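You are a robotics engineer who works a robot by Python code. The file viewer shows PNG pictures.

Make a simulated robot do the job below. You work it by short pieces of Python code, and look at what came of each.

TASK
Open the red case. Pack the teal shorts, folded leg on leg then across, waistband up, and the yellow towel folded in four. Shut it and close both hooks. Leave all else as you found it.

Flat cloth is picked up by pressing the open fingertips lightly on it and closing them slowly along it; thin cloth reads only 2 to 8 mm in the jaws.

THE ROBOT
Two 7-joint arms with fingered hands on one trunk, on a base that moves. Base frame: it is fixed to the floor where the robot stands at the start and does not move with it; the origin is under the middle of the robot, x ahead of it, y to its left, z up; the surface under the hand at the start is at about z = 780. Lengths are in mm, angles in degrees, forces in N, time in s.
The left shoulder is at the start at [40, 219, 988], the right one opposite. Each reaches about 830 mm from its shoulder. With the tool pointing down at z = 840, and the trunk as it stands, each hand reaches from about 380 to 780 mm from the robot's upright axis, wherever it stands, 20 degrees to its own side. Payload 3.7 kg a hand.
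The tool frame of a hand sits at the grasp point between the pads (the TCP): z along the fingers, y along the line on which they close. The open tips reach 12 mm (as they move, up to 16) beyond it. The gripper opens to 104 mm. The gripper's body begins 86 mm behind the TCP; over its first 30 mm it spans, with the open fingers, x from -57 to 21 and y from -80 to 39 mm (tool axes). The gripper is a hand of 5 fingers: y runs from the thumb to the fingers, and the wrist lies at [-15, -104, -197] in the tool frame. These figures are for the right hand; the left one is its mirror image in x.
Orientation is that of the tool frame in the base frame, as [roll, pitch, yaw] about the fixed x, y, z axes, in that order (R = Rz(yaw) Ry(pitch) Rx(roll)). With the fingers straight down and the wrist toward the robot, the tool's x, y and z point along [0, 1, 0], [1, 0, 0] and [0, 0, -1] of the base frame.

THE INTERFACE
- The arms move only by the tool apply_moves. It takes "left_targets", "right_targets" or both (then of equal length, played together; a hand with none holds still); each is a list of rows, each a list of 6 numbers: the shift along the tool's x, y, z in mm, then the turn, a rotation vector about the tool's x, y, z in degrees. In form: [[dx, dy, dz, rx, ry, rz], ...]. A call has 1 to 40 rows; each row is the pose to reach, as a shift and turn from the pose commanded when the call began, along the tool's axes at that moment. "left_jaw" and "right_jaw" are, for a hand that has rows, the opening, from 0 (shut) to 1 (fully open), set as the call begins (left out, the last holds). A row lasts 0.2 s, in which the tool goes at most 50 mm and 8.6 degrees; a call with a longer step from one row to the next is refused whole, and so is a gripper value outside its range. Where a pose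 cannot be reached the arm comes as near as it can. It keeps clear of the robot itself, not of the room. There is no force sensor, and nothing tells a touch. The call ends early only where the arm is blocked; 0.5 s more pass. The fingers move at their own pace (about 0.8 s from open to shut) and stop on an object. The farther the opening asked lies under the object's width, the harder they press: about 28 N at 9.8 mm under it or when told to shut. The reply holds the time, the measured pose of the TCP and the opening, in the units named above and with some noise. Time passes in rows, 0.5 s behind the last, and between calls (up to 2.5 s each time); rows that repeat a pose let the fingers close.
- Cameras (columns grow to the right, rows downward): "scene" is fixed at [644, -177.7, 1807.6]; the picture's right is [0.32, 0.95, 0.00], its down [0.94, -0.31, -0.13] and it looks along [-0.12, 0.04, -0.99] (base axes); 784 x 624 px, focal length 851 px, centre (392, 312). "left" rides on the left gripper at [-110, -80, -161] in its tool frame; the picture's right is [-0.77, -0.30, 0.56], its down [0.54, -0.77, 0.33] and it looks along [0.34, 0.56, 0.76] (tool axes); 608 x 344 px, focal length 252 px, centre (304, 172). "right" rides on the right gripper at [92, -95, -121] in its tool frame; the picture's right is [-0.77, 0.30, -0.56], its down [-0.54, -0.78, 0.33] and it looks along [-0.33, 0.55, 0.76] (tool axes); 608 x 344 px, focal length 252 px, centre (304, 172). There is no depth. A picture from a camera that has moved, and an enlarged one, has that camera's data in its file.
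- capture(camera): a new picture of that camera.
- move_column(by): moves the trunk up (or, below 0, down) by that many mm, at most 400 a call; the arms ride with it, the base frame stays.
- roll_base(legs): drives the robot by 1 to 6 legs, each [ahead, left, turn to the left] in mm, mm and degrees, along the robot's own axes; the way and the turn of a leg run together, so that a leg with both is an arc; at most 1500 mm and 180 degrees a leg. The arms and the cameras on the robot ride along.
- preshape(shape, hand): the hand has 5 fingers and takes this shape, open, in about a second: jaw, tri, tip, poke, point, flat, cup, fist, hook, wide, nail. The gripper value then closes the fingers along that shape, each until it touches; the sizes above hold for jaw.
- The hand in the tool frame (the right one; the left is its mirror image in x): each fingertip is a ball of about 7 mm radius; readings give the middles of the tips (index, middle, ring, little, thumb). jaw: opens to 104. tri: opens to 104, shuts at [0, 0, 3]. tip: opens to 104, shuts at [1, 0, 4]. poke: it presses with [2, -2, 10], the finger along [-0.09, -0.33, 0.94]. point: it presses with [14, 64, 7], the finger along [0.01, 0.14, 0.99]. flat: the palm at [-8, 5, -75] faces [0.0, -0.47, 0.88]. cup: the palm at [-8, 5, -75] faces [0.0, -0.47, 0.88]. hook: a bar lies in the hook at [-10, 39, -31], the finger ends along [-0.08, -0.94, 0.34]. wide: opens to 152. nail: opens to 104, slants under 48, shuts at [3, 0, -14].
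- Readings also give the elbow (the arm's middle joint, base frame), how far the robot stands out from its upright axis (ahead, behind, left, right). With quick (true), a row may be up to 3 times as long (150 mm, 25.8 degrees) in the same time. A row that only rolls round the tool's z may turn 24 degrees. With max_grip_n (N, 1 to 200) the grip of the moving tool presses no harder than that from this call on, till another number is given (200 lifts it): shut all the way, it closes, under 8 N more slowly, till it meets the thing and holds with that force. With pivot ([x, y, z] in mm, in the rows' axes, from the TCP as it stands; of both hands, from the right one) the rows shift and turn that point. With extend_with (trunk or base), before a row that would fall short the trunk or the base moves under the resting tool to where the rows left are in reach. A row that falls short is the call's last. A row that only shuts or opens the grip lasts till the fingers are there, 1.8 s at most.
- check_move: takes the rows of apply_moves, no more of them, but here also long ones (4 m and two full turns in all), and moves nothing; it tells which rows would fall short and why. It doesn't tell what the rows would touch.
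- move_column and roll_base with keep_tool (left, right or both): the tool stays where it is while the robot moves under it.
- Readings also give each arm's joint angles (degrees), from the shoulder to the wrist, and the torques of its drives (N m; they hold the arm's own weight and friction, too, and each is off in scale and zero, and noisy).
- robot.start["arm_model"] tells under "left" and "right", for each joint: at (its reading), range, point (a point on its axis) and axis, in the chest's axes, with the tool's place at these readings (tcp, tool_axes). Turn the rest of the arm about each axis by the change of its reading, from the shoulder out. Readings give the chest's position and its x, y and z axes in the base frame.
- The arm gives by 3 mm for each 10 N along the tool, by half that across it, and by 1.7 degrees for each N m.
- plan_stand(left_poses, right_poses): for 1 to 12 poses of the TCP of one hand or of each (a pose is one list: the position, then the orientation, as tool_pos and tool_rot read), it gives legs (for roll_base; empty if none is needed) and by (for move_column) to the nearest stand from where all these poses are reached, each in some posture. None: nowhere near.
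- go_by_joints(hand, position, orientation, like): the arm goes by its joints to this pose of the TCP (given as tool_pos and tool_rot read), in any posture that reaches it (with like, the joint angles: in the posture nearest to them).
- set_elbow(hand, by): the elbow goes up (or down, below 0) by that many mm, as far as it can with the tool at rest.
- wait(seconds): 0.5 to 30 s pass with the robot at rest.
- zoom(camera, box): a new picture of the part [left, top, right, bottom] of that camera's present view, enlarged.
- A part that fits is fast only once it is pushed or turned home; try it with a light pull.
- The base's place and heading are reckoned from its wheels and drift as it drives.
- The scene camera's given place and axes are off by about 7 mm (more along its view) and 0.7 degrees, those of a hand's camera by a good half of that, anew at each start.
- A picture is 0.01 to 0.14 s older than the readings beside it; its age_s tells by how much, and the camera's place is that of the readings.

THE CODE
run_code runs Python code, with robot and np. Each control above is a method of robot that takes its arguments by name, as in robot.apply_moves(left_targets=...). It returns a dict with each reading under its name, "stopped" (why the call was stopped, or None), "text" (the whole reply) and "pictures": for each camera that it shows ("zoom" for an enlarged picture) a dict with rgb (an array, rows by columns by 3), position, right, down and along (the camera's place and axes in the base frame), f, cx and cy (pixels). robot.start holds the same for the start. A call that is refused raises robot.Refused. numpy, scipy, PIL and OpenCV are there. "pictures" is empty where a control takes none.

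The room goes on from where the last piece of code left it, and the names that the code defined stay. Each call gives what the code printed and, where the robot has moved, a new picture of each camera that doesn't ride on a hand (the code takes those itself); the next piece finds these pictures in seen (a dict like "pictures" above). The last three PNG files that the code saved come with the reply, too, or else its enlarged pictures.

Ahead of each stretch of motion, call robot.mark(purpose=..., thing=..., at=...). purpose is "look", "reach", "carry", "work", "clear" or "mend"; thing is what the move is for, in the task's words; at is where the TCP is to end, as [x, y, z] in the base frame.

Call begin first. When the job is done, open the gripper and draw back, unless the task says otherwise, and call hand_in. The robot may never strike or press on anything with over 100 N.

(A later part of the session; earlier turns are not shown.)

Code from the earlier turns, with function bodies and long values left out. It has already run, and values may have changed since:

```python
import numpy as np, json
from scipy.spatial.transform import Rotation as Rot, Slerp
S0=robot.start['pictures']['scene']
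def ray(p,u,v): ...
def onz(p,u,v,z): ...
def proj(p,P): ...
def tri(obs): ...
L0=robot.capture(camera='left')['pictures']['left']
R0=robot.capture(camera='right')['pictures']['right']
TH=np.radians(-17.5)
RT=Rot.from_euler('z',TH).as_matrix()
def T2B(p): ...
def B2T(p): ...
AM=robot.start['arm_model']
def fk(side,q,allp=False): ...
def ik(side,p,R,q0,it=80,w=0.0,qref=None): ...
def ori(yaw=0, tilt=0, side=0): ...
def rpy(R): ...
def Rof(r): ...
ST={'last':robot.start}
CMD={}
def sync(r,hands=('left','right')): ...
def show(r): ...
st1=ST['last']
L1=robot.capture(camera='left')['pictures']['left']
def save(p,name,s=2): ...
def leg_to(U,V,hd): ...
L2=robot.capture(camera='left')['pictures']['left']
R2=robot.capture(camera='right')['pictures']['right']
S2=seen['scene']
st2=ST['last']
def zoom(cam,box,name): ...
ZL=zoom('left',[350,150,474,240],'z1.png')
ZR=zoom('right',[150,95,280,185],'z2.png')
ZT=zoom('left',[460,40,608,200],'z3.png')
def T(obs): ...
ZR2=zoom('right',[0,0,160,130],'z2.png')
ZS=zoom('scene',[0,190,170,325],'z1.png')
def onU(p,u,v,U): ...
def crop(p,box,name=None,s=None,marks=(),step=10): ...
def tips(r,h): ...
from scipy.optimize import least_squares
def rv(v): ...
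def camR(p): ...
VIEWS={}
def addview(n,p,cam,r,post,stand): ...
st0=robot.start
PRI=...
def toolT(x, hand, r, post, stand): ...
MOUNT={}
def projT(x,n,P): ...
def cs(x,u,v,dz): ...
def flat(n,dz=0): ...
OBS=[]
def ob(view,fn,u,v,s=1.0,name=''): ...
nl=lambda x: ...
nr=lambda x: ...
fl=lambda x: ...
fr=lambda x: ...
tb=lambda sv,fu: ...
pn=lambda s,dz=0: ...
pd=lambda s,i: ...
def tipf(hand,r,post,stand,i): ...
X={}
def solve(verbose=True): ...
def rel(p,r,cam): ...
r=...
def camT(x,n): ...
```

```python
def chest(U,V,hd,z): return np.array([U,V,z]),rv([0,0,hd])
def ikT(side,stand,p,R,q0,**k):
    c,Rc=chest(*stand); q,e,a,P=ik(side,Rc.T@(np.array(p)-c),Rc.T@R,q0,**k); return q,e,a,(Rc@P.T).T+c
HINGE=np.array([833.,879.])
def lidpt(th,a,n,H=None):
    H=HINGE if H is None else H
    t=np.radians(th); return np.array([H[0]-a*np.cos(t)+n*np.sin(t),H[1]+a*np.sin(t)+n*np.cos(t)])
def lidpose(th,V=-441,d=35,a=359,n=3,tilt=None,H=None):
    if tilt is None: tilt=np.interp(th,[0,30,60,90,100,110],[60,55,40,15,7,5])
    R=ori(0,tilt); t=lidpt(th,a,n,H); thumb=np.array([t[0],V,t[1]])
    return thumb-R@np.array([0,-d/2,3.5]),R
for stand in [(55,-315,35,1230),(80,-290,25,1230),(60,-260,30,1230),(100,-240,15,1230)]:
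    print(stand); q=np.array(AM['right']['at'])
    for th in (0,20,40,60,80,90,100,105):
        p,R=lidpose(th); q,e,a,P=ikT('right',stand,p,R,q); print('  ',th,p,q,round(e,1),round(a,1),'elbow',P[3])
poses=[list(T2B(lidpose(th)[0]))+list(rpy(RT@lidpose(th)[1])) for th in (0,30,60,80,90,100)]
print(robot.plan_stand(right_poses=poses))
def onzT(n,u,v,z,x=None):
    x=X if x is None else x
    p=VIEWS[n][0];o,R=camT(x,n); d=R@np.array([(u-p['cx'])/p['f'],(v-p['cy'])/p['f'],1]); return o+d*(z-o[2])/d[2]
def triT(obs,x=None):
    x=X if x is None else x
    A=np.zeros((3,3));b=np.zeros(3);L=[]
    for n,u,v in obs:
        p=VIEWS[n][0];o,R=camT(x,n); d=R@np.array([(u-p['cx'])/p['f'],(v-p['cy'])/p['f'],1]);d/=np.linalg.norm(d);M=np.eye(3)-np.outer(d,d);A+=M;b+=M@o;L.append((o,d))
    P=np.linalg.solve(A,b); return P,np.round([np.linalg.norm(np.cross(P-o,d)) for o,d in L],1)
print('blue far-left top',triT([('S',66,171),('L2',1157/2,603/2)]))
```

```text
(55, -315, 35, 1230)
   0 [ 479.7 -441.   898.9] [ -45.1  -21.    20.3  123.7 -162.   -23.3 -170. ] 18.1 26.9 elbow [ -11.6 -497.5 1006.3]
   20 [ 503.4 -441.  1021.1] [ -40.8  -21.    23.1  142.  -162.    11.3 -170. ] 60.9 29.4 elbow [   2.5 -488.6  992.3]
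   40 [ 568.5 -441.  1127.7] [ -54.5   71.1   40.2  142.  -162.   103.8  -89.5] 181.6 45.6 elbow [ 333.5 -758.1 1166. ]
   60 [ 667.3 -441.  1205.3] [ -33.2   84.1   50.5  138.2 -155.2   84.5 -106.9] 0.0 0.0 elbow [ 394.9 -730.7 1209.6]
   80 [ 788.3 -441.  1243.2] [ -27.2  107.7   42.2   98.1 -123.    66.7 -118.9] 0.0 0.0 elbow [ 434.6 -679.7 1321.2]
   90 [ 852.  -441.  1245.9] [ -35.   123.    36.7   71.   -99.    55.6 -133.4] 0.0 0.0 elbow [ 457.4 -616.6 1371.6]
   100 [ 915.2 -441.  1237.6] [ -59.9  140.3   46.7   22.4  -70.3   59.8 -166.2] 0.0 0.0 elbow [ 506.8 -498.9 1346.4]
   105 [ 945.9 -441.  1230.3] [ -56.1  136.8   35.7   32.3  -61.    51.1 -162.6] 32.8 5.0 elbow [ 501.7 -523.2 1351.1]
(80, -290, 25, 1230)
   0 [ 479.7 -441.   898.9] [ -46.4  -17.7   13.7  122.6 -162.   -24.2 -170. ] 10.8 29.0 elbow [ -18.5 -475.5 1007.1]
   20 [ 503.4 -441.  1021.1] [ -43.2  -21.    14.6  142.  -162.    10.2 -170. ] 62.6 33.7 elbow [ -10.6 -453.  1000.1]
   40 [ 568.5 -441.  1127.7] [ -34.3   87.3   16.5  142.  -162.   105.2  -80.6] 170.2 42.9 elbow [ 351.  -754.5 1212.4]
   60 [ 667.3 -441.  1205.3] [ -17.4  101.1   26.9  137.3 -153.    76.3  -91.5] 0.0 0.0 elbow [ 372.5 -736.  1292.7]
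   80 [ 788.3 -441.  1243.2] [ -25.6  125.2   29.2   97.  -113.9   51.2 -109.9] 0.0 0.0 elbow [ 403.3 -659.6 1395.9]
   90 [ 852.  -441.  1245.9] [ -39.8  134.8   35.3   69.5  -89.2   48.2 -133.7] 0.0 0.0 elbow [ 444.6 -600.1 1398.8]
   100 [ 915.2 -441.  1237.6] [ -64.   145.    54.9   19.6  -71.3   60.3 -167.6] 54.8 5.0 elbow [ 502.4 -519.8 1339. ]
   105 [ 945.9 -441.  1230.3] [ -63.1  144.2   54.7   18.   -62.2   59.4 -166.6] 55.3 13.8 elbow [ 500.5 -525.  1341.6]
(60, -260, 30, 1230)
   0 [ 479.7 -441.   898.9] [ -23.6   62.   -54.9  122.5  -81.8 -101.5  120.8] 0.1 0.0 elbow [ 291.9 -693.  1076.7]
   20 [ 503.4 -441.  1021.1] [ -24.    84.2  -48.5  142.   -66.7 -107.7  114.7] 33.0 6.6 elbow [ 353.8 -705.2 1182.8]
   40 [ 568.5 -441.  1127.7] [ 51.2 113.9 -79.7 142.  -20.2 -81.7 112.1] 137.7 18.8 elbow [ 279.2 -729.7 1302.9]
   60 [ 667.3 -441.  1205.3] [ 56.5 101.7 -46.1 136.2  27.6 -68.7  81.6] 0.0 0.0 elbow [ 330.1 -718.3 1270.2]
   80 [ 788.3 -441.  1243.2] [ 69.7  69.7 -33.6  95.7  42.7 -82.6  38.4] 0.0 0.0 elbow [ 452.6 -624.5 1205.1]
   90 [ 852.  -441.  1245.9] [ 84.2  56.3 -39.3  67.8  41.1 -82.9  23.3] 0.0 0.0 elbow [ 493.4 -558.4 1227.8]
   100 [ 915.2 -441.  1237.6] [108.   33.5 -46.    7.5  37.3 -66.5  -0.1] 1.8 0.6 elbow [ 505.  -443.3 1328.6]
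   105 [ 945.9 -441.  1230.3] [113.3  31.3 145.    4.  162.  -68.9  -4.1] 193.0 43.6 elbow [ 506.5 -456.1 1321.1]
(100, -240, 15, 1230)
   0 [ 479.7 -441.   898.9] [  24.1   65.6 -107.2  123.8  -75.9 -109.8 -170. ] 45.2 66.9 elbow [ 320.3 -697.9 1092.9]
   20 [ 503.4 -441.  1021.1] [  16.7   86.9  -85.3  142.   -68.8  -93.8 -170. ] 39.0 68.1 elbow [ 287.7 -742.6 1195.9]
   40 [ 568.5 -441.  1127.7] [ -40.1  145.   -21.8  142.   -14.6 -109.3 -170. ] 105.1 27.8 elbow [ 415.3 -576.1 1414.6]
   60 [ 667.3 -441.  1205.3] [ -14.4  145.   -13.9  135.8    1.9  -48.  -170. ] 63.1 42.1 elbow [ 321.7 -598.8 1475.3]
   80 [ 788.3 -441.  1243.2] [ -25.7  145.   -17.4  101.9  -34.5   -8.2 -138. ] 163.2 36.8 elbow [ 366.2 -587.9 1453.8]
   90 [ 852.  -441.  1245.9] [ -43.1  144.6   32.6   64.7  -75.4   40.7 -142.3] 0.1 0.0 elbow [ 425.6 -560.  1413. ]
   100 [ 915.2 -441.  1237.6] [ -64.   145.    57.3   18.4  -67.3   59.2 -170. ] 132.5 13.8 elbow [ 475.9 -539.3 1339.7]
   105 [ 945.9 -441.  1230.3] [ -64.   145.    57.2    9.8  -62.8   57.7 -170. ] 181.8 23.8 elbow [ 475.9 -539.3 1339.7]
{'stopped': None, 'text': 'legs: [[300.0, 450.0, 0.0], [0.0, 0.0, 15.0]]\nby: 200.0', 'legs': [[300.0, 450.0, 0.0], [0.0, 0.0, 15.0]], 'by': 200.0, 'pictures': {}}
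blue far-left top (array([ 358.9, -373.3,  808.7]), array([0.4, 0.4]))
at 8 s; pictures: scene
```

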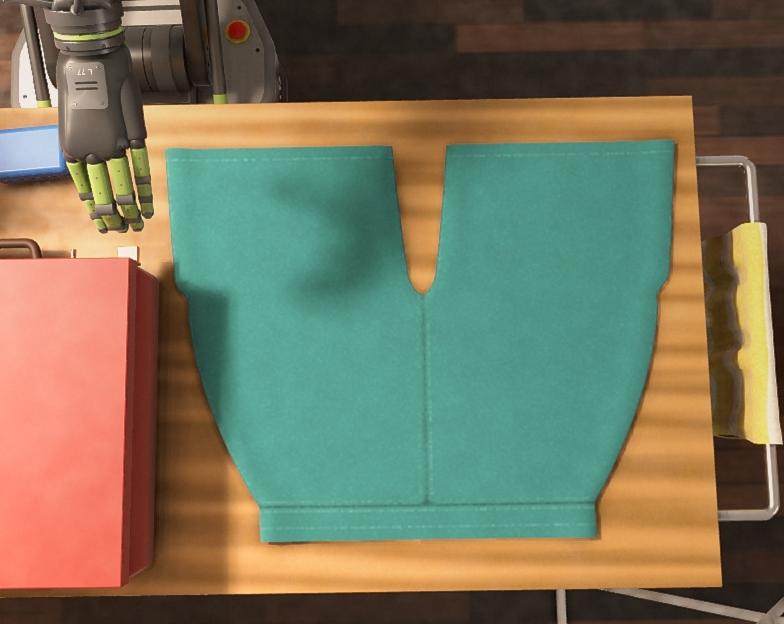

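```python
def lidR(th,psi,phi):
    return rv([0,th,0])@rv([0,0,psi])@ori(0,90-phi)
def lidpose(th,V=-441,d=33,a=358,n=3,H=None,psi=None,phi=None):
    if psi is None: psi=np.interp(th,[0,40,70,100],[35,35,28,20])
    if phi is None: phi=np.interp(th,[0,30,60,90,100,110],[30,8,-12,-28,-32,-42])
    R=lidR(th,psi,phi); t=lidpt(th,a,n,H); thumb=np.array([t[0],V,t[1]])
    return thumb-R@np.array([0,-d/2,3.5]),R
def follow(side,stand,poses,q0,verbose=True,labels=None):
    q=np.array(q0,float); out=[]; worst=0
    for i,(p,R) in enumerate(poses):
        q,e,a,P=ikT(side,stand,p,R,q); out.append(q); worst=max(worst,e+a*3)
        if verbose: print('  ',labels[i] if labels is not None else i,p,q,round(e,1),round(a,1),'elbow',P[3],'wrist',P[5])
    return out,worst
ths=[0,10,20,30,40,50,60,70,80,90,95,100,105]
for stand in [(55,-435,20,1200),(70,-445,15,1200),(60,-420,20,1150)]:
    print(stand); follow('right',stand,[(np.array([420,-550,1000.]),ori(20,30)),(np.array([440,-480,920.]),ori(30,50))]+[lidpose(t) for t in ths],AM['right']['at'],labels=['a','b']+ths)
```

```text
(55, -435, 20, 1200)
   a [ 420. -550. 1000.] [ 44.7 137.2 -89.1 142.  -29.4 -51.9 109.4] 358.9 43.2 elbow [ 100.2 -895.8 1356.9] wrist [ 294.8 -820.2 1150.6]
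   b [ 440. -480.  920.] [  40.6   64.7 -110.7  138.9  -67.1  -80.9  109. ] 0.0 0.0 elbow [ 350.  -856.7 1080.7] wrist [ 258.6 -602.1  966.7]
   0 [ 479.3 -438.   898. ] [ 34.   57.5 -98.9 122.5 -77.2 -72.6 118.6] 0.0 0.0 elbow [ 350.2 -833.4 1044.1] wrist [ 305.2 -578.2  906.2]
   10 [ 486.4 -439.2  960. ] [ 32.9  63.2 -89.3 133.8 -68.5 -67.7 115.8] 0.0 0.0 elbow [ 342.5 -854.6 1066.2] wrist [ 312. -579.  970.]
   20 [ 504.1 -440.4 1019.8] [ 35.5  67.1 -79.6 141.8 -53.8 -64.8 112.9] 0.0 0.0 elbow [ 343.7 -865.3 1088.2] wrist [ 328.  -577.7 1032.2]
   30 [ 532.  -441.7 1075.6] [ 26.1  65.9 -52.2 142.  -32.6 -59.2 103.1] 25.5 3.1 elbow [ 333.1 -867.5 1077.1] wrist [ 366.1 -575.9 1083.1]
   40 [ 569.4 -442.8 1125.8] [ 28.5  59.8 -35.1 142.   -8.4 -59.6  90.3] 6.6 0.8 elbow [ 347.7 -846.7 1060.2] wrist [ 390.5 -569.8 1147.5]
   50 [ 614.8 -443.7 1168.8] [ 43.   55.1 -34.3 135.6   7.5 -66.9  83.4] 0.0 0.0 elbow [ 386.8 -816.8 1073.2] wrist [ 425.3 -557.1 1204.3]
   60 [ 667.  -444.5 1203.4] [ 55.3  49.8 -35.5 124.1  16.5 -71.6  77.6] 0.0 0.0 elbow [ 420.5 -784.1 1093. ] wrist [ 472.9 -543.9 1253.2]
   70 [ 724.7 -444.9 1228.3] [ 66.3  44.3 -38.1 108.6  23.1 -73.4  71.2] 0.0 0.0 elbow [ 447.8 -750.9 1120.9] wrist [ 530.8 -531.9 1297.8]
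   80 [ 785.9 -445.1 1243. ] [ 76.   38.  -41.5  89.6  26.9 -72.3  64. ] 0.0 0.0 elbow [ 468.3 -713.7 1153.3] wrist [ 595.1 -519.3 1332.9]
   90 [ 848.9 -445.2 1247. ] [ 85.2  29.9 -44.8  65.4  29.5 -67.7  55.1] 0.0 0.0 elbow [ 481.4 -667.2 1191.8] wrist [ 664.1 -507.2 1356.6]
   95 [ 880.6 -445.1 1244.8] [ 91.   23.9 -46.2  48.   31.7 -63.2  48.4] 0.0 0.0 elbow [ 483.4 -634.2 1220.2] wrist [ 701.4 -502.2 1365.8]
   100 [ 912.  -445.  1239.8] [103.5   9.3 -40.    7.5  30.9 -49.3  31.8] 0.2 0.1 elbow [ 464.  -559.6 1289.6] wrist [ 738.8 -497.5 1371.5]
   105 [ 942.3 -445.4 1232.7] [109.3   7.7 145.    4.  162.  -49.1  29.7] 172.6 43.9 elbow [ 466.9 -574.4 1289.5] wrist [ 738.3 -517.6 1385.7]
(70, -445, 15, 1200)
   a [ 420. -550. 1000.] [ 18.4 111.5 -60.9 142.  -22.8 -73.  104.3] 302.9 39.7 elbow [ 220.4 -942.8 1299.2] wrist [ 344.6 -764.4 1102.1]
   b [ 440. -480.  920.] [  9.9  59.  -74.7 138.2 -67.5 -63.1  97.2] 0.0 0.0 elbow [ 266.9 -889.7 1024.7] wrist [ 258.5 -602.1  966.7]
   0 [ 479.3 -438.   898. ] [ 12.5  50.6 -72.1 121.5 -82.1 -54.4 112.1] 0.0 0.0 elbow [ 275.7 -857.5  991.5] wrist [ 305.2 -578.2  906.2]
   10 [ 486.4 -439.2  960. ] [ 13.5  53.8 -65.9 132.7 -68.2 -52.9 105.3] 0.0 0.0 elbow [ 281.1 -868.5 1006.5] wrist [ 312. -579.  970.]
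   20 [ 504.1 -440.4 1019.8] [ 18.3  55.1 -59.  140.5 -49.8 -54.1  98.1] 0.0 0.0 elbow [ 297.8 -869.3 1018.5] wrist [ 328.  -577.7 1032.2]
   30 [ 532.  -441.7 1075.6] [ 19.2  50.1 -43.  142.  -26.6 -54.7  84.9] 13.7 1.7 elbow [ 306.3 -850.7 1003.8] wrist [ 359.5 -574.2 1086.4]
   40 [ 569.4 -442.8 1125.8] [ 32.1  48.  -38.6 141.3  -7.4 -61.5  81. ] 0.0 0.0 elbow [ 349.8 -831.6 1021.8] wrist [ 386.6 -569.6 1148.8]
   50 [ 614.8 -443.7 1168.8] [ 45.4  43.5 -36.9 134.    5.8 -69.8  77. ] 0.0 0.0 elbow [ 393.3 -801.8 1045.4] wrist [ 425.3 -557.1 1204.3]
   60 [ 667.  -444.5 1203.4] [ 56.7  39.  -37.  122.4  13.6 -74.2  73.5] 0.0 0.0 elbow [ 427.  -772.5 1074.9] wrist [ 472.9 -543.9 1253.1]
   70 [ 724.7 -444.9 1228.3] [ 67.   34.5 -38.7 106.9  19.8 -75.2  69. ] 0.0 0.0 elbow [ 452.6 -744.  1110.7] wrist [ 530.8 -531.9 1297.8]
   80 [ 785.9 -445.1 1243. ] [ 76.4  29.1 -41.5  87.6  23.9 -73.2  63.2] 0.0 0.0 elbow [ 470.8 -711.4 1149.1] wrist [ 595.1 -519.3 1332.9]
   90 [ 848.9 -445.2 1247. ] [ 85.7  21.5 -44.4  62.8  27.1 -67.6  55.2] 0.0 0.0 elbow [ 481.1 -668.  1192.9] wrist [ 664.1 -507.2 1356.6]
   95 [ 880.6 -445.1 1244.8] [ 91.8  15.6 -45.7  44.3  29.9 -62.2  48.6] 0.0 0.0 elbow [ 480.8 -635.1 1224.9] wrist [ 701.4 -502.2 1365.8]
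   100 [ 912.  -445.  1239.8] [102.1   5.  -51.6  12.1  39.6 -49.8  37.4] 5.1 0.8 elbow [ 464.3 -577.9 1280. ] wrist [ 733.  -498.1 1367.2]
   105 [ 942.3 -445.4 1232.7] [108.4   2.1 145.    4.  162.  -50.8  31.3] 186.0 44.8 elbow [ 465.1 -589.1 1285.7] wrist [ 736.8 -527.9 1378.3]
(60, -420, 20, 1150)
   a [ 420. -550. 1000.] [ 67.4 145.  -92.6 142.   -1.7 -30.5  89.2] 321.6 33.5 elbow [  23.1 -876.8 1245.5] wrist [ 284.7 -819.  1125.6]
   b [ 440. -480.  920.] [ 18.3  74.3 -83.1 142.  -65.4 -71.5 102.8] 50.5 7.1 elbow [ 307.1 -881.8 1052.2] wrist [ 276.4 -613.2  937.8]
   0 [ 479.3 -438.   898. ] [ 18.9  64.3 -78.3 133.  -76.  -63.4 112.4] 0.0 0.0 elbow [ 317.1 -854.1 1005.6] wrist [ 305.2 -578.2  906.2]
   10 [ 486.4 -439.2  960. ] [  8.4  66.8 -56.9 142.  -62.4 -56.9 106.4] 9.8 1.2 elbow [ 298.3 -869.  1013.7] wrist [ 316.  -580.1  965.2]
   20 [ 504.1 -440.4 1019.8] [  5.6  67.8 -38.3 142.  -40.9 -54.8  99.2] 67.1 8.2 elbow [ 296.9 -873.8 1021.8] wrist [ 358.7 -587.3 1007.1]
   30 [ 532.  -441.7 1075.6] [ 11.2  63.1 -23.1 142.  -14.  -56.5  87.3] 77.6 9.4 elbow [ 311.3 -858.3 1007. ] wrist [ 393.4 -584.1 1071.7]
   40 [ 569.4 -442.8 1125.8] [ 28.4  56.9 -20.2 142.    8.  -63.9  78. ] 29.6 3.8 elbow [ 356.6 -823.3 1002.6] wrist [ 405.2 -571.5 1145.4]
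   50 [ 614.8 -443.7 1168.8] [ 46.4  52.4 -24.1 136.2  18.9 -72.8  74. ] 0.0 0.0 elbow [ 403.6 -789.4 1026.2] wrist [ 425.3 -557.1 1204.3]
   60 [ 667.  -444.5 1203.4] [ 59.9  47.7 -28.5 123.3  24.1 -77.3  70.1] 0.0 0.0 elbow [ 437.  -757.9 1055.6] wrist [ 472.9 -543.9 1253.1]
   70 [ 724.7 -444.9 1228.3] [ 71.3  42.8 -33.3 106.7  28.  -78.4  65. ] 0.0 0.0 elbow [ 461.1 -727.2 1090.2] wrist [ 530.8 -531.9 1297.8]
   80 [ 785.9 -445.1 1243. ] [ 81.2  36.9 -38.1  87.   30.  -76.6  58.6] 0.0 0.0 elbow [ 477.8 -692.5 1127. ] wrist [ 595.1 -519.3 1332.9]
   90 [ 848.9 -445.2 1247. ] [ 90.7  28.8 -42.1  61.7  31.2 -71.1  50. ] 0.0 0.0 elbow [ 486.5 -647.3 1169.6] wrist [ 664.1 -507.2 1356.6]
   95 [ 880.6 -445.1 1244.8] [ 97.   22.6 -43.9  42.9  32.8 -65.9  43.1] 0.0 0.0 elbow [ 485.  -613.7 1201.9] wrist [ 701.4 -502.2 1365.8]
   100 [ 912.  -445.  1239.8] [111.5   7.  -48.1   4.   41.2 -48.6  26.2] 46.8 6.9 elbow [ 451.5 -535.3 1279.7] wrist [ 718.2 -475.9 1387. ]
   105 [ 942.3 -445.4 1232.7] [114.2  -0.8 -60.1   4.   58.8 -43.   17.8] 188.0 24.3 elbow [ 431.5 -494.  1290.1] wrist [ 681.4 -398.3 1410.8]
at 8 s; pictures: none, as the robot has not moved
```

```python
def cmdT(h): p,R=CMD[h]; return B2T(p),RT.T@R
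def rows_from(h,poses):
    p0,R0_=cmdT(h)
    return [[float(v) for v in np.r_[R0_.T@(np.array(p)-p0),np.degrees(Rot.from_matrix(R0_.T@R).as_rotvec())]] for p,R in poses]
def cur_stand():
    r=ST['last']; c=B2T(r['chest position']); return (c[0],c[1],r['robot x, y, heading'][2]-np.degrees(TH),c[2])
def emu(poses,stand):
    c,Rc=chest(*stand); c0,Rc0=chest(*cur_stand())
    return [(c0+Rc0@Rc.T@(np.array(p)-c),Rc0@Rc.T@R) for p,R in poses]
def check(left=None,right=None,stand=None):
    kw={}
    for h,ps in (('left',left),('right',right)):
        if ps is not None: kw[h+'_targets']=rows_from(h,emu(ps,stand) if stand else ps)
    r=robot.check_move(**kw); print(r['text']); return r
def lidpose(th,V=-441,d=33,a=358,n=3,H=None,psi=None,phi=None):
    if psi is None: psi=np.interp(th,[0,30,60,100],[25,15,15,20])
    if phi is None: phi=np.interp(th,[0,30,60,90,100,110],[30,8,-12,-28,-32,-42])
    R=lidR(th,psi,phi); t=lidpt(th,a,n,H); thumb=np.array([t[0],V,t[1]])
    return thumb-R@np.array([0,-d/2,3.5]),R
print(cur_stand())
ths=[0,10,20,30,40,50,60,70,80,90,95,100]
pre=[(np.array([545,-500,1130.]),ori(20,20)),(np.array([500,-470,1010.]),ori(22,40)),(np.array([445,-455,925.]),ori(25,57))]
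for stand in [(60,-435,20,1220),(70,-445,15,1220)]:
    print(stand); path=pre+[lidpose(t) for t in ths]
    follow('right',stand,path,AM['right']['at'],labels=['a','b','c']+ths)
    check(right=path,stand=stand)
```

```text
(np.float64(-2.58008063597173), np.float64(-450.73734389765383), np.float64(0.1999999999999993), np.float64(987.8))
(60, -435, 20, 1220)
   a [ 545. -500. 1130.] [-20.4 126.4  25.9 142.   46.7 -53.4  98.8] 0.0 0.0 elbow [ 336.2 -832.9 1397.9] wrist [ 394.5 -570.8 1279.6]
   b [ 500. -470. 1010.] [-64.  136.3  27.1 142.  -17.9 -99.7 128.7] 102.1 15.5 elbow [ 450.1 -751.5 1308.6] wrist [ 367.2 -552.6 1109.3]
   c [ 445. -455.  925.] [  41.2   40.2 -116.9  142.  -162.   113.   -69.1] 285.2 85.2 elbow [ 387.6 -751.4 1024.1] wrist [ 197.6 -528.5 1006.2]
   0 [ 479.7 -438.8  898. ] [  90.2  -21.  -145.   138.2 -162.   113.    12.4] 231.2 50.6 elbow [ 403.1 -410.  1205.6] wrist [ 170.1 -453.4 1032.6]
   10 [ 486.7 -439.8  959.9] [ 100.8  -21.  -145.   142.  -153.5  113.    19.7] 185.1 41.2 elbow [ 401.1 -410.7 1259.5] wrist [ 194.9 -457.5 1056. ]
   20 [ 504.3 -440.7 1019.8] [ 114.6  -17.7 -145.   142.  -152.5  113.    18.1] 153.2 27.8 elbow [ 395.7 -430.4 1330.7] wrist [ 238.1 -444.9 1083.6]
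   30 [ 531.9 -441.3 1075.7] [ 123.3    7.9 -145.   142.  -162.   113.    -8.6] 74.4 11.7 elbow [ 438.4 -563.8 1381.2] wrist [ 315.5 -458.2 1136.4]
   40 [ 569.  -441.8 1126. ] [ 128.7   31.9 -145.   142.  -162.    98.7  -33.7] 25.7 9.0 elbow [ 436.5 -698.3 1380.7] wrist [ 366.6 -499.4 1176.5]
   50 [ 614.4 -442.3 1169.2] [ 113.3   53.  -114.8  136.4 -162.    87.1  -64.8] 24.6 6.4 elbow [ 434.4 -789.1 1294.7] wrist [ 406.  -505.2 1226.2]
   60 [ 666.6 -442.8 1204. ] [ 113.7   53.8 -107.1  124.4 -158.4   77.2  -73.1] 0.0 0.0 elbow [ 431.6 -792.4 1297.4] wrist [ 461.9 -501.6 1272.2]
   70 [ 724.5 -443.3 1228.9] [ 113.    51.6 -102.   109.1 -148.5   67.7  -81.7] 0.0 0.0 elbow [ 437.3 -781.4 1300.5] wrist [ 525.4 -501.7 1312.5]
   80 [ 785.9 -443.9 1243.5] [ 111.9   46.1  -99.6   90.8 -138.6   59.7  -91.1] 0.0 0.0 elbow [ 449.8 -754.2 1305.7] wrist [ 593.4 -500.8 1342.2]
   90 [ 848.9 -444.5 1247.3] [ 110.3   37.5  -99.1   68.1 -126.8   52.4 -103.2] 0.0 0.0 elbow [ 465.2 -708.6 1309.8] wrist [ 664.1 -498.9 1360.9]
   95 [ 880.6 -444.7 1244.9] [ 108.7   31.   -98.4   52.4 -118.    49.2 -113.4] 0.0 0.0 elbow [ 473.2 -672.8 1308.8] wrist [ 701.6 -498.2 1367.8]
   100 [ 912.  -445.  1239.8] [ 105.8   20.2  -95.2   27.8 -106.8   46.8 -130.6] 0.0 0.0 elbow [ 478.1 -612.  1302.3] wrist [ 739.2 -497.4 1371.8]
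right hand would fall short: row 2, 3, 4, 5, 6, 7, 8, 14, 15 (row 2: joint 4 at its end (1 is at the shoulder); short by 121.0 mm and 18.0 degrees; another posture of the arm reaches the last pose; with extend_with the robot looks for a place from which the rows are in reach)
right fingertips at the last pose, as now bent (base frame): [[574.0, -991.0, 1027.0], [565.0, -1003.0, 1021.0], [553.0, -1015.0, 1019.0], [533.0, -1025.0, 1029.0], [497.0, -913.0, 986.0]]
(70, -445, 15, 1220)
   a [ 545. -500. 1130.] [-29.3 133.5  35.9 139.5  46.6 -53.2 102.7] 0.0 0.0 elbow [ 342.2 -828.  1410.9] wrist [ 394.5 -570.8 1279.6]
   b [ 500. -470. 1010.] [ -64.   143.8   34.6  142.   -13.7 -100.5  127.7] 117.2 17.1 elbow [ 444.9 -755.1 1321.6] wrist [ 361.  -551.1 1128.1]
   c [ 445. -455.  925.] [ -28.9   34.3  -42.5  142.  -162.    68.6 -116.6] 303.1 95.5 elbow [  94.2 -838.1  977.4] wrist [ 205.6 -567.5 1000.4]
   0 [ 479.7 -438.8  898. ] [ -30.5    0.6  -12.6  118.  -162.    -9.4 -170. ] 15.3 33.8 elbow [  24.9 -682.1  937.2] wrist [ 285.7 -550.7  908. ]
   10 [ 486.7 -439.8  959.9] [ -30.7   -6.4  -12.1  131.6 -162.     7.5 -170. ] 32.4 35.9 elbow [  14.9 -645.1  940. ] wrist [ 286.7 -542.8  982.1]
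   20 [ 504.3 -440.7 1019.8] [ -24.2  -12.5  -14.   142.  -162.    29.5 -170. ] 72.2 39.3 elbow [  40.2 -603.4  931.1] wrist [ 296.3 -535.6 1057.3]
   30 [ 531.9 -441.3 1075.7] [ 116.3   11.9 -145.   142.  -162.   113.   -22.9] 22.5 9.1 elbow [ 455.7 -623.6 1345.4] wrist [ 319.7 -499.7 1116.8]
   40 [ 569.  -441.8 1126. ] [ 129.6   20.4 -145.   140.7 -162.    96.5  -27.7] 19.9 5.2 elbow [ 424.1 -679.2 1400.6] wrist [ 359.1 -507.8 1171.4]
   50 [ 614.4 -442.3 1169.2] [ 116.7   42.2 -118.3  133.  -162.    86.3  -58.7] 15.4 4.0 elbow [ 433.  -780.5 1323.8] wrist [ 406.8 -505.1 1225.9]
   60 [ 666.6 -442.8 1204. ] [ 116.6   43.9 -110.9  121.2 -157.    75.8  -67.8] 0.0 0.0 elbow [ 429.  -788.7 1323.1] wrist [ 461.9 -501.6 1272.2]
   70 [ 724.5 -443.3 1228.9] [ 115.1   42.5 -105.3  106.  -147.4   65.9  -77.5] 0.0 0.0 elbow [ 434.  -780.4 1321.2] wrist [ 525.4 -501.7 1312.5]
   80 [ 785.9 -443.9 1243.5] [ 113.2   37.4 -102.5   87.3 -137.1   57.5  -88. ] 0.0 0.0 elbow [ 445.7 -753.5 1321.5] wrist [ 593.4 -500.8 1342.2]
   90 [ 848.9 -444.5 1247.3] [ 110.6   28.6 -101.3   63.6 -124.3   50.2 -102. ] 0.0 0.0 elbow [ 460.3 -705.9 1319.2] wrist [ 664.1 -498.9 1360.9]
   95 [ 880.6 -444.7 1244.9] [ 108.3   21.7  -99.5   46.5 -114.9   47.4 -114.3] 0.0 0.0 elbow [ 467.6 -666.7 1312.9] wrist [ 701.6 -498.2 1367.8]
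   100 [ 912.  -445.  1239.8] [ 104.5    4.1  -95.3    7.6  -96.8   44.3 -142.6] 0.9 0.2 elbow [ 462.5 -568.9 1298.9] wrist [ 737.9 -497.7 1370.9]
right hand would fall short: row 2, 3, 4, 5, 6, 7, 8, 13, 14, 15 (row 2: joint 4 at its end (1 is at the shoulder); short by 107.0 mm and 16.0 degrees; another posture of the arm reaches the last pose; with extend_with the robot looks for a place from which the rows are in reach)
right fingertips at the last pose, as now bent (base frame): [[617.0, -913.0, 1027.0], [609.0, -926.0, 1021.0], [598.0, -939.0, 1019.0], [579.0, -950.0, 1030.0], [534.0, -842.0, 986.0]]
at 8 s; pictures: scene
```

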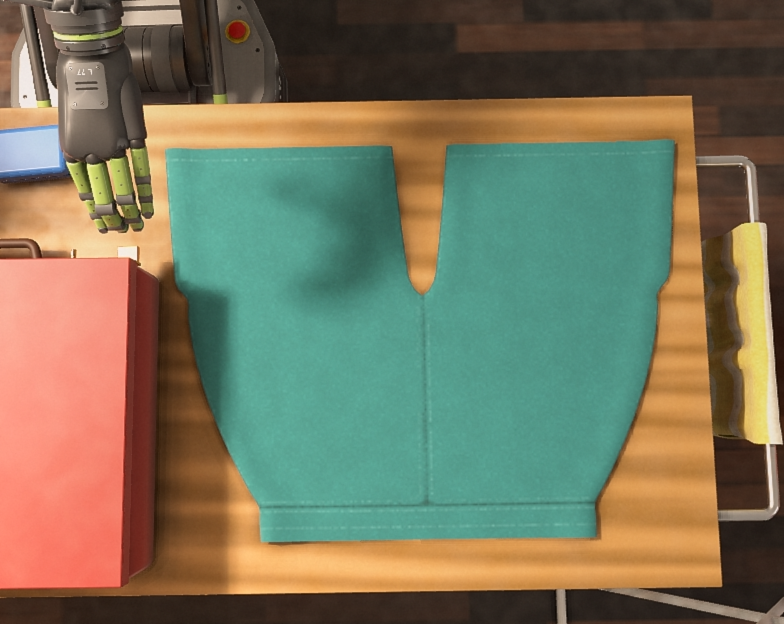

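```python
def interp(way,step=40,ang=7.0,ease=True):
    """way: list of (p,R) in table frame incl. start. returns poses at about even spacing, with soft start and stop"""
    P=np.array([w[0] for w in way],float);Rs=Rot.from_matrix(np.array([w[1] for w in way]))
    seg=[max(np.linalg.norm(P[i+1]-P[i])/step,np.degrees((Rs[i].inv()*Rs[i+1]).magnitude())/ang,1e-3) for i in range(len(P)-1)]
    s=np.r_[0,np.cumsum(seg)]; L=s[-1]
    if ease and L>2.5:
        n=int(np.ceil(L+1.0)); w=np.ones(n); w[0]=w[-1]=0.5; t=np.cumsum(w)/w.sum()*L
    else:
        n=max(1,int(np.ceil(L-1e-6))); t=np.linspace(0,L,n+1)[1:]
    t=np.minimum(t,L); sl=Slerp(s,Rs)
    return [(np.array([np.interp(x,s,P[:,k]) for k in range(3)]),sl(x).as_matrix()) for x in t]
def lidpose(th,V=-441,d=33,a=358,n=3,H=None,psi=None,phi=None):
    if psi is None: psi=np.interp(th,[0,30,60,100],[28,25,22,20])
    if phi is None: phi=np.interp(th,[0,30,60,90,100,110],[33,8,-14,-28,-32,-42])
    R=lidR(th,psi,phi); t=lidpt(th,a,n,H); thumb=np.array([t[0],V,t[1]])
    return thumb-R@np.array([0,-d/2,3.5]),R
p0,R0p=lidpose(0)
pre=interp([cmdT('right'),(np.array([440,-560,960.]),ori(20,30)),(p0+np.array([-42,-18,4]),R0p)])
ths=[0,10,20,30,40,50,55,60,65]
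path=pre+[lidpose(t) for t in ths]
qs,_=follow('right',cur_stand(),path,ST['last']['right_joint angles'],labels=list(range(len(pre)))+ths)
check(right=path)
for stand in [(70,-440,20,1220)]:
    follow('right',stand,[lidpose(t) for t in (55,60,70,80,90,95,100,103)],qs[-3])
```

```text
0 [ 431.1 -679.7  990.9] [-14.7 130.   38.5 119.4 100.9 -59.1  55.4] 0.0 0.0 elbow [ 106.6 -903.7 1191.3] wrist [ 317.8 -700.1 1182.7]
   1 [ 432.8 -656.2  984.8] [-17.5 128.1  42.3 124.4  92.5 -56.   61.5] 0.0 0.0 elbow [ 113.8 -909.9 1181.2] wrist [ 304.  -686.9 1165. ]
   2 [ 434.6 -632.8  978.8] [-20.3 127.5  44.7 129.   83.1 -52.5  68.4] 0.0 0.0 elbow [ 121.7 -911.7 1175.5] wrist [ 291.9 -674.5 1145.9]
   3 [ 436.3 -609.3  972.7] [-23.5 127.7  46.6 133.1  72.  -49.7  76.4] 0.0 0.0 elbow [ 132.1 -910.7 1171.7] wrist [ 281.8 -662.6 1125.3]
   4 [ 438.1 -585.9  966.7] [-27.7 128.4  48.5 136.6  59.1 -48.5  85.3] 0.0 0.0 elbow [ 146.5 -907.7 1167.6] wrist [ 273.7 -651.1 1103.6]
   5 [ 439.8 -562.4  960.6] [-33.  129.7  50.5 139.3  45.2 -49.1  94. ] 0.0 0.0 elbow [ 165.1 -902.6 1161.9] wrist [ 268.  -639.9 1081. ]
   6 [ 439.7 -538.8  948.1] [-39.9 132.5  51.3 142.   27.9 -54.1 106.1] 5.0 0.6 elbow [ 191.7 -891.8 1154.3] wrist [ 262.8 -627.1 1049.1]
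   7 [ 439.3 -515.2  934.9] [-47.7 136.5  51.6 142.   12.1 -62.1 115.2] 20.7 2.6 elbow [ 224.1 -875.1 1142. ] wrist [ 266.2 -613.3 1016.1]
   8 [ 438.9 -491.6  921.6] [-56.1 141.6  51.2 142.   -1.6 -71.2 120.5] 20.7 2.6 elbow [ 258.9 -852.7 1122.9] wrist [ 263.2 -597.4  978.1]
   9 [ 438.5 -468.   908.4] [-64.  145.   50.7 142.  -13.9 -79.6 122.6] 20.1 2.8 elbow [ 284.5 -837.3 1095.5] wrist [ 255.6 -587.9  943.4]
   10 [ 438.3 -456.2  901.7] [-64.  145.   49.3 141.6 -19.5 -84.  124. ] 50.2 6.4 elbow [ 284.5 -837.5 1095.1] wrist [ 257.6 -590.6  938.8]
   0 [ 480.3 -438.2  897.7] [-64.  145.   50.8 132.9 -18.5 -78.  126.2] 76.6 9.0 elbow [ 284.5 -837.3 1095.5] wrist [ 302.4 -586.7  943.8]
   10 [ 487.1 -439.3  959.8] [-62.4 145.   59.2 132.6  -6.  -71.1 124.4] 29.5 3.8 elbow [ 281.2 -835.9 1104.8] wrist [ 301.6 -569.4  983.5]
   20 [ 504.5 -440.4 1019.7] [-55.4 145.   64.8 128.2   7.2 -64.3 123.1] 18.9 2.3 elbow [ 264.5 -835.2 1135.7] wrist [ 314.2 -560.5 1045. ]
   30 [ 532.  -441.5 1075.7] [-50.9 145.   69.3 119.7  19.6 -57.7 118.9] 23.9 2.8 elbow [ 251.7 -834.7 1154.3] wrist [ 338.8 -558.8 1105. ]
   40 [ 569.  -442.3 1126. ] [-48.6 145.   72.6 107.3  32.7 -51.6 110.7] 50.2 5.3 elbow [ 244.5 -834.4 1163.6] wrist [ 375.6 -571.8 1165.9]
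   50 [ 614.2 -443.1 1169.2] [-46.8 145.   72.6  92.8  45.2 -46.4 101.9] 103.5 10.2 elbow [ 238.9 -834.4 1169.9] wrist [ 418.8 -607.7 1218.8]
   55 [ 639.5 -443.5 1187.8] [-46.5 145.   71.9  85.2  51.4 -44.3  97. ] 138.4 13.2 elbow [ 238.  -834.5 1170.9] wrist [ 440.4 -633.4 1239.6]
   60 [ 666.3 -443.8 1204.1] [-46.6 145.   71.   77.6  57.5 -42.7  92. ] 177.7 16.4 elbow [ 238.4 -834.6 1170.4] wrist [ 460.7 -662.9 1255.4]
   65 [ 694.7 -444.  1217.7] [-47.  145.   70.   69.   66.5 -41.3  84.4] 222.0 19.9 elbow [ 240.  -834.6 1168.6] wrist [ 480.4 -699.5 1268.9]
right hand would fall short: row 8, 9, 10, 11, 12, 13, 16, 17, 18, 19, 20 (row 8: joint 4 at its end (1 is at the shoulder); short by 9.0 mm and 2.0 degrees; another posture of the arm reaches the last pose; with extend_with the robot looks for a place from which the rows are in reach)
right fingertips at the last pose, as now bent (base frame): [[572.0, -646.0, 1255.0], [571.0, -662.0, 1250.0], [566.0, -679.0, 1247.0], [549.0, -695.0, 1253.0], [489.0, -614.0, 1179.0]]
   0 [ 639.5 -443.5 1187.8] [-52.7 127.7  50.6 133.6  11.2 -75.6 128.4] 0.0 0.0 elbow [ 424.9 -800.2 1336.2] wrist [ 436.8 -524.4 1236.5]
   1 [ 666.3 -443.8 1204.1] [-48.1 130.   48.4 127.7  16.8 -70.1 128.5] 0.0 0.0 elbow [ 419.7 -793.4 1355.1] wrist [ 463.  -519.9 1258. ]
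   2 [ 724.3 -444.2 1228.9] [-45.9 133.4  49.2 112.5  30.1 -57.9 121.1] 0.0 0.0 elbow [ 419.2 -779.3 1371.2] wrist [ 525.1 -514.3 1302.4]
   3 [ 785.8 -444.5 1243.4] [-48.  139.2  49.9  94.2  44.9 -47.7 109.7] 0.0 0.0 elbow [ 430.5 -749.4 1379.1] wrist [ 592.7 -508.6 1336.4]
   4 [ 848.9 -444.8 1247.2] [-55.2 145.   54.   71.5  63.2 -41.8  90.1] 11.0 1.1 elbow [ 452.6 -712.5 1365.1] wrist [ 666.5 -511.6 1358.5]
   5 [ 880.6 -444.9 1244.8] [-60.3 145.   57.5  57.8  73.8 -41.1  76.8] 60.1 5.4 elbow [ 463.5 -707.9 1345.4] wrist [ 710.1 -549.6 1361.9]
   6 [ 912.  -445.  1239.8] [-63.7 145.   55.4  43.8  87.8 -40.1  64.2] 131.7 11.2 elbow [ 470.1 -705.9 1330.5] wrist [ 745.6 -607.8 1356.1]
   7 [ 930.3 -445.2 1235.9] [-64.  145.   54.2  37.7  91.8 -39.3  60.9] 166.5 14.1 elbow [ 470.8 -705.9 1328.8] wrist [ 753.8 -636.5 1364.2]
at 8 s; pictures: scene
```

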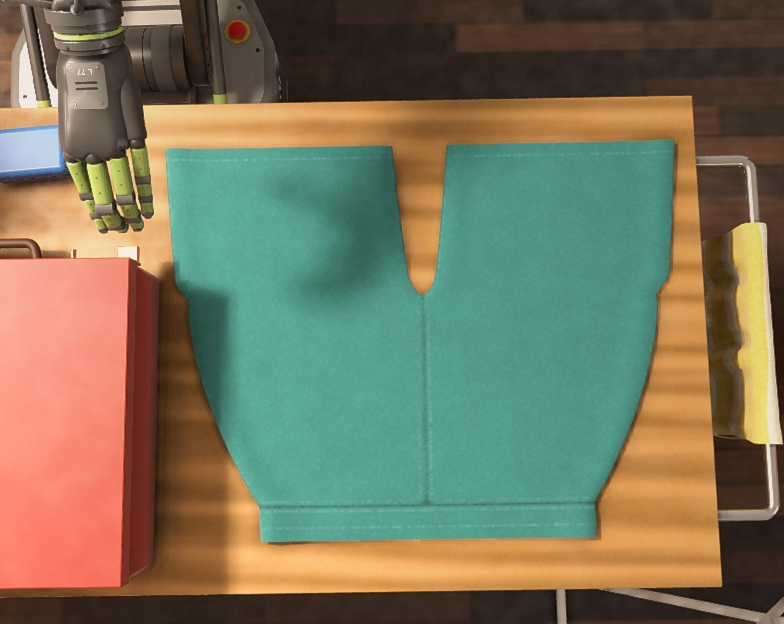

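```python
np.set_printoptions(precision=3,suppress=True)
for s in ('right','left'):
    pt,Rt,P,A=fk(s,np.zeros(7),True); print(s,pt,'\n',Rt,'\n',np.c_[P,A])
np.set_printoptions(precision=1,suppress=True)
```

```text
right [   4.533 -203.912 -829.677] 
 [[-0.     0.799 -0.601]
 [ 1.    -0.    -0.001]
 [-0.001 -0.601 -0.799]] 
 [[  38.8   -149.8      0.8      0.      -1.       0.001]
 [  38.81  -218.3      0.801   -1.      -0.      -0.001]
 [  38.92  -218.339  -94.424    0.001   -0.001   -1.   ]
 [  59.17  -218.561 -316.453   -0.      -1.       0.001]
 [  39.318 -218.62  -410.122    0.001   -0.001   -1.   ]
 [  39.522 -218.76  -609.283   -0.      -1.       0.001]
 [  39.596 -218.791 -664.304    0.001   -0.001   -1.   ]]
left [   4.413  204.368 -830.051] 
 [[ 0.     0.799 -0.601]
 [ 1.    -0.    -0.001]
 [-0.001 -0.601 -0.799]] 
 [[  38.8    151.4      0.5      0.      -1.       0.001]
 [  38.85   219.9      0.467    1.      -0.       0.001]
 [  38.946  219.853  -94.665   -0.001    0.001    1.   ]
 [  59.126  219.703 -316.697   -0.      -1.       0.001]
 [  39.23   219.639 -410.455   -0.001    0.001    1.   ]
 [  39.479  219.435 -609.619   -0.      -1.       0.001]
 [  39.576  219.44  -664.621   -0.001    0.001    1.   ]]
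at 8 s; pictures: none, as the robot has not moved
```

```python
RG=np.array(AM['right']['range'])
GEO={}
for s in ('right','left'):
    pt,Rt,P,A=fk(s,np.zeros(7),True); u,_,vt=np.linalg.svd(Rt); Rt=u@vt
    GEO[s]=dict(S=P[1],E=P[3]-P[1],F=P[5]-P[3],R0=Rt,off=Rt.T@(P[5]-pt),sg=-1 if s=='right' else 1)
_q4=np.linspace(0,180,1801)
def Ry_(a): 
    return Rot.from_rotvec(np.outer(np.radians(np.atleast_1d(a)),[0,-1,0])).as_matrix()
for s in GEO:
    g=GEO[s]; g['D']=np.linalg.norm(g['E']+Ry_(_q4)@g['F'],axis=1); g['i0']=int(np.argmax(g['D']))
import warnings; warnings.filterwarnings('ignore')
SW=np.arange(-180,180,4.)
def wrap(a): return (a+180)%360-180
def allik(side,stand,p,R):
    g=GEO[side]; c,Rc=chest(*stand); p=Rc.T@(np.array(p)-c); R=Rc.T@R
    W=p+R@g['off']; w=W-g['S']; D=np.linalg.norm(w)
    if D>g['D'].max() or D<g['D'][1440]: return None
    q4=np.interp(-D,-g['D'][g['i0']:],_q4[g['i0']:]); R4=Ry_(q4)[0]; w0=g['E']+R4@g['F']
    def frame(a,b):
        a=a/np.linalg.norm(a); b=b-a*(a@b); b/=np.linalg.norm(b); return np.array([a,b,np.cross(a,b)]).T
    Rr=frame(w,np.array([-0.3,0.001,-1.]))@frame(w0,np.array([-1,0,-.3]) if q4<12 else g['E']).T
    Rs=Rot.from_rotvec(np.outer(np.radians(SW),w/D)).as_matrix()@Rr
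    e=Rot.from_matrix(Rs).as_euler('YXZ',degrees=True); sg=g['sg']
    sh=[np.c_[-e[:,0],sg*e[:,1],sg*e[:,2]], np.c_[wrap(-e[:,0]+180),wrap(180-sg*e[:,1]),wrap(sg*e[:,2]+180)]]
    Rw=np.transpose(Rs@R4,(0,2,1))@(R@g['R0'].T); f=Rot.from_matrix(Rw).as_euler('ZYZ',degrees=True)
    wr=[np.c_[sg*f[:,0],-f[:,1],sg*f[:,2]],np.c_[wrap(sg*f[:,0]+180),f[:,1],wrap(sg*f[:,2]+180)]]
    Q=np.vstack([np.c_[a,np.full(len(SW),q4),b] for a in sh for b in wr])
    El=np.tile((Rs@g['E']+g['S'])@Rc.T+c,(4,1)); Ec=np.tile(Rs@g['E']+g['S'],(4,1))
    mg=np.minimum(Q-RG[:,0],RG[:,1]-Q); mg[:,3]=np.minimum(mg[:,3]*2,40)
    ok=(mg.min(1)>0)&(sg*Ec[:,1]>190)
    return Q[ok],El[ok],mg[ok].min(1),Rc@W+c
def plan(side,stand,poses,q0=None,zmin=880,verbose=True,labels=None,normal=False):
    stands=stand if isinstance(stand,list) else [stand]*len(poses)
    L=[]
    for i,(p,R) in enumerate(poses):
        o=allik(side,stands[i],p,R)
        if o is not None:
            k=(o[1][:,2]>zmin)|(o[1][:,0]<180)
            if normal: k&=(o[0][:,1]<90)&(o[0][:,5]<0)
            o=(o[0][k],o[1][k],o[2][k],o[3])
        if o is None or len(o[0])==0:
            if verbose: 
                c,Rc=chest(*stands[i]); print('no solution at',i if labels is None else labels[i],p,'D',np.linalg.norm(np.array(p)+R@GEO[side]['off']-c-Rc@GEO[side]['S']).round())
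            return None
        L.append(o)
    node=lambda m:np.maximum(0,25-m)**2*2
    C=node(L[0][2])+(((L[0][0]-q0)**2).sum(1)*.3 if q0 is not None else 0); B=[]
    for i in range(1,len(L)):
        d=((L[i][0][:,None]-L[i-1][0][None])**2).sum(2)*.3+C[None]; B.append(d.argmin(1)); C=d.min(1)+node(L[i][2])
    j=int(C.argmin()); cost=C[j]; idx=[j]
    for b in B[::-1]: j=b[j]; idx.append(j)
    idx=idx[::-1]; Q=np.array([L[i][0][j] for i,j in enumerate(idx)]); M=np.array([L[i][2][j] for i,j in enumerate(idx)])
    if verbose:
        for i,j in enumerate(idx): print('  ',i if labels is None else labels[i],np.round(poses[i][0]),np.round(Q[i]),'mg',round(M[i]),'el',np.round(L[i][1][j]),'wr',np.round(L[i][3]))
    return dict(Q=Q,margin=M.min(),cost=cost,jump=np.abs(np.diff(Q,axis=0)).max() if len(Q)>1 else 0)
for h in ('left','right'):
    o=allik(h,cur_stand(),*cmdT(h)); q=np.array(ST['last'][h+'_joint angles']); j=np.abs(o[0]-q).sum(1).argmin(); print(h,o[0][j],q)
ths=[0,10,20,30,40,50,60,65]
path=[(p0+np.array([-42,-18,4]),R0p)]+[lidpose(t) for t in ths]
for st in [cur_stand(),(-3,-450,0,1100)]:
    print(st);plan('right',st,path,labels=['pre']+ths)
ths=[0,10,20,30,40,50,60,70,80,90,95,100]
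path=[(p0+np.array([-42,-18,4]),R0p)]+[lidpose(t) for t in ths]
for st in [(70,-440,20,1220),(50,-500,25,1220),(40,-520,35,1220)]:
    print(st);plan('right',st,path,labels=['pre']+ths)
```

```text
left [-14.  132.1  41.2 135.1  79.9 -57.7  83.4] [-12.5 133.1  39.5 135.2  80.1 -56.1  83.6]
right [ -9.6 135.   30.4 116.8 108.4 -55.9  50.7] [-10.4 133.9  32.1 117.  107.4 -57.4  51.5]
(np.float64(-2.58008063597173), np.float64(-450.73734389765383), np.float64(0.1999999999999993), np.float64(987.8))
   pre [ 438. -456.  902.] [ 65.  42. -83. 141. -20. -69.  83.] mg 6 el [ 266. -865.  887.] wr [ 249. -574.  922.]
   0 [ 480. -438.  898.] [ 67.  38. -82. 132. -19. -63.  84.] mg 25 el [ 280. -848.  889.] wr [ 291. -556.  918.]
   10 [ 487. -439.  960.] [ 75.  37. -76. 132.  -5. -67.  83.] mg 23 el [ 296. -842.  924.] wr [ 296. -554.  981.]
   20 [ 504. -440. 1020.] [ 82.  34. -70. 128.   8. -69.  82.] mg 32 el [ 309. -831.  960.] wr [ 311. -550. 1043.]
   30 [ 532. -441. 1076.] [ 90.  31. -66. 120.  18. -70.  81.] mg 40 el [ 318. -817.  996.] wr [ 335. -544. 1102.]
   40 [ 569. -442. 1126.] [ 94.  26. -61. 107.  26. -70.  74.] mg 40 el [ 329. -790. 1018.] wr [ 369. -537. 1160.]
   50 [ 614. -443. 1169.] [ 98.  19. -57.  90.  31. -68.  67.] mg 40 el [ 338. -756. 1042.] wr [ 412. -529. 1213.]
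   60 [ 666. -444. 1204.] [103.  11. -55.  69.  34. -64.  59.] mg 34 el [ 341. -711. 1072.] wr [ 463. -520. 1258.]
   65 [ 695. -444. 1218.] [108.   6. -56.  53.  39. -60.  53.] mg 29 el [ 335. -683. 1098.] wr [ 493. -517. 1281.]
(-3, -450, 0, 1100)
   pre [ 438. -456.  902.] [ 38.  41. -77. 130. -45. -54.  86.] mg 28 el [ 195. -862.  905.] wr [ 249. -574.  922.]
   0 [ 480. -438.  898.] [ 42.  36. -77. 121. -42. -51.  87.] mg 40 el [ 220. -840.  907.] wr [ 291. -556.  918.]
   10 [ 487. -439.  960.] [ 49.  36. -73. 127. -27. -56.  82.] mg 34 el [ 243. -838.  930.] wr [ 296. -554.  981.]
   20 [ 504. -440. 1020.] [ 57.  34. -68. 128. -14. -62.  80.] mg 32 el [ 271. -828.  959.] wr [ 311. -550. 1043.]
   30 [ 532. -441. 1076.] [ 66.  31. -63. 124.  -2. -66.  78.] mg 40 el [ 297. -814.  994.] wr [ 335. -544. 1102.]
   40 [ 569. -442. 1126.] [ 74.  27. -60. 115.   9. -67.  76.] mg 40 el [ 319. -796. 1033.] wr [ 369. -537. 1160.]
   50 [ 614. -443. 1169.] [ 82.  23. -59. 102.  17. -66.  73.] mg 40 el [ 334. -774. 1072.] wr [ 412. -529. 1213.]
   60 [ 666. -444. 1204.] [ 90.  17. -59.  84.  24. -63.  69.] mg 40 el [ 345. -744. 1110.] wr [ 463. -520. 1258.]
   65 [ 695. -444. 1218.] [ 94.  13. -60.  73.  29. -60.  65.] mg 36 el [ 347. -723. 1132.] wr [ 493. -517. 1281.]
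(70, -440, 20, 1220)
no solution at 30 [ 532.  -441.5 1075.7] D 213.0
(50, -500, 25, 1220)
   pre [ 438. -456.  902.] [ 12.  45. -81. 123. -77. -78. 101.] mg 37 el [ 315. -851.  990.] wr [ 249. -574.  922.]
   0 [ 480. -438.  898.] [ 19.  44. -80. 118. -71. -75. 103.] mg 40 el [ 340. -835.  995.] wr [ 291. -556.  918.]
   10 [ 487. -439.  960.] [ 24.  47. -79. 130. -62. -78.  98.] mg 29 el [ 358. -839. 1012.] wr [ 296. -554.  981.]
   20 [ 504. -440. 1020.] [ 30.  48. -75. 138. -50. -82.  94.] mg 13 el [ 380. -835. 1029.] wr [ 311. -550. 1043.]
   30 [ 532. -441. 1076.] [ 34.  47. -63. 141. -36. -83.  87.] mg 5 el [ 394. -824. 1036.] wr [ 335. -544. 1102.]
   40 [ 569. -442. 1126.] [ 41.  45. -52. 140. -20. -85.  81.] mg 8 el [ 416. -805. 1050.] wr [ 369. -537. 1160.]
   50 [ 614. -443. 1169.] [ 49.  42. -44. 133.  -7. -86.  77.] mg 22 el [ 438. -784. 1071.] wr [ 412. -529. 1213.]
   60 [ 666. -444. 1204.] [ 56.  40. -41. 122.   1. -85.  73.] mg 30 el [ 457. -763. 1094.] wr [ 463. -520. 1258.]
   70 [ 724. -444. 1229.] [ 63.  34. -35. 107.   8. -83.  65.] mg 32 el [ 472. -731. 1112.] wr [ 525. -514. 1302.]
   80 [ 786. -444. 1243.] [ 71.  31. -35.  89.  14. -78.  60.] mg 37 el [ 486. -705. 1146.] wr [ 593. -509. 1336.]
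   90 [ 849. -445. 1247.] [ 80.  25. -36.  65.  17. -71.  54.] mg 40 el [ 493. -669. 1188.] wr [ 664. -503. 1359.]
   95 [ 881. -445. 1245.] [ 86.  20. -35.  48.  18. -66.  49.] mg 40 el [ 493. -641. 1216.] wr [ 702. -500. 1367.]
   100 [ 912. -445. 1240.] [ 98.  11. -35.  15.  19. -52.  40.] mg 26 el [ 477. -595. 1284.] wr [ 739. -497. 1372.]
(40, -520, 35, 1220)
no solution at 30 [ 532.  -441.5 1075.7] D 225.0
at 8 s; pictures: none, as the robot has not moved
```

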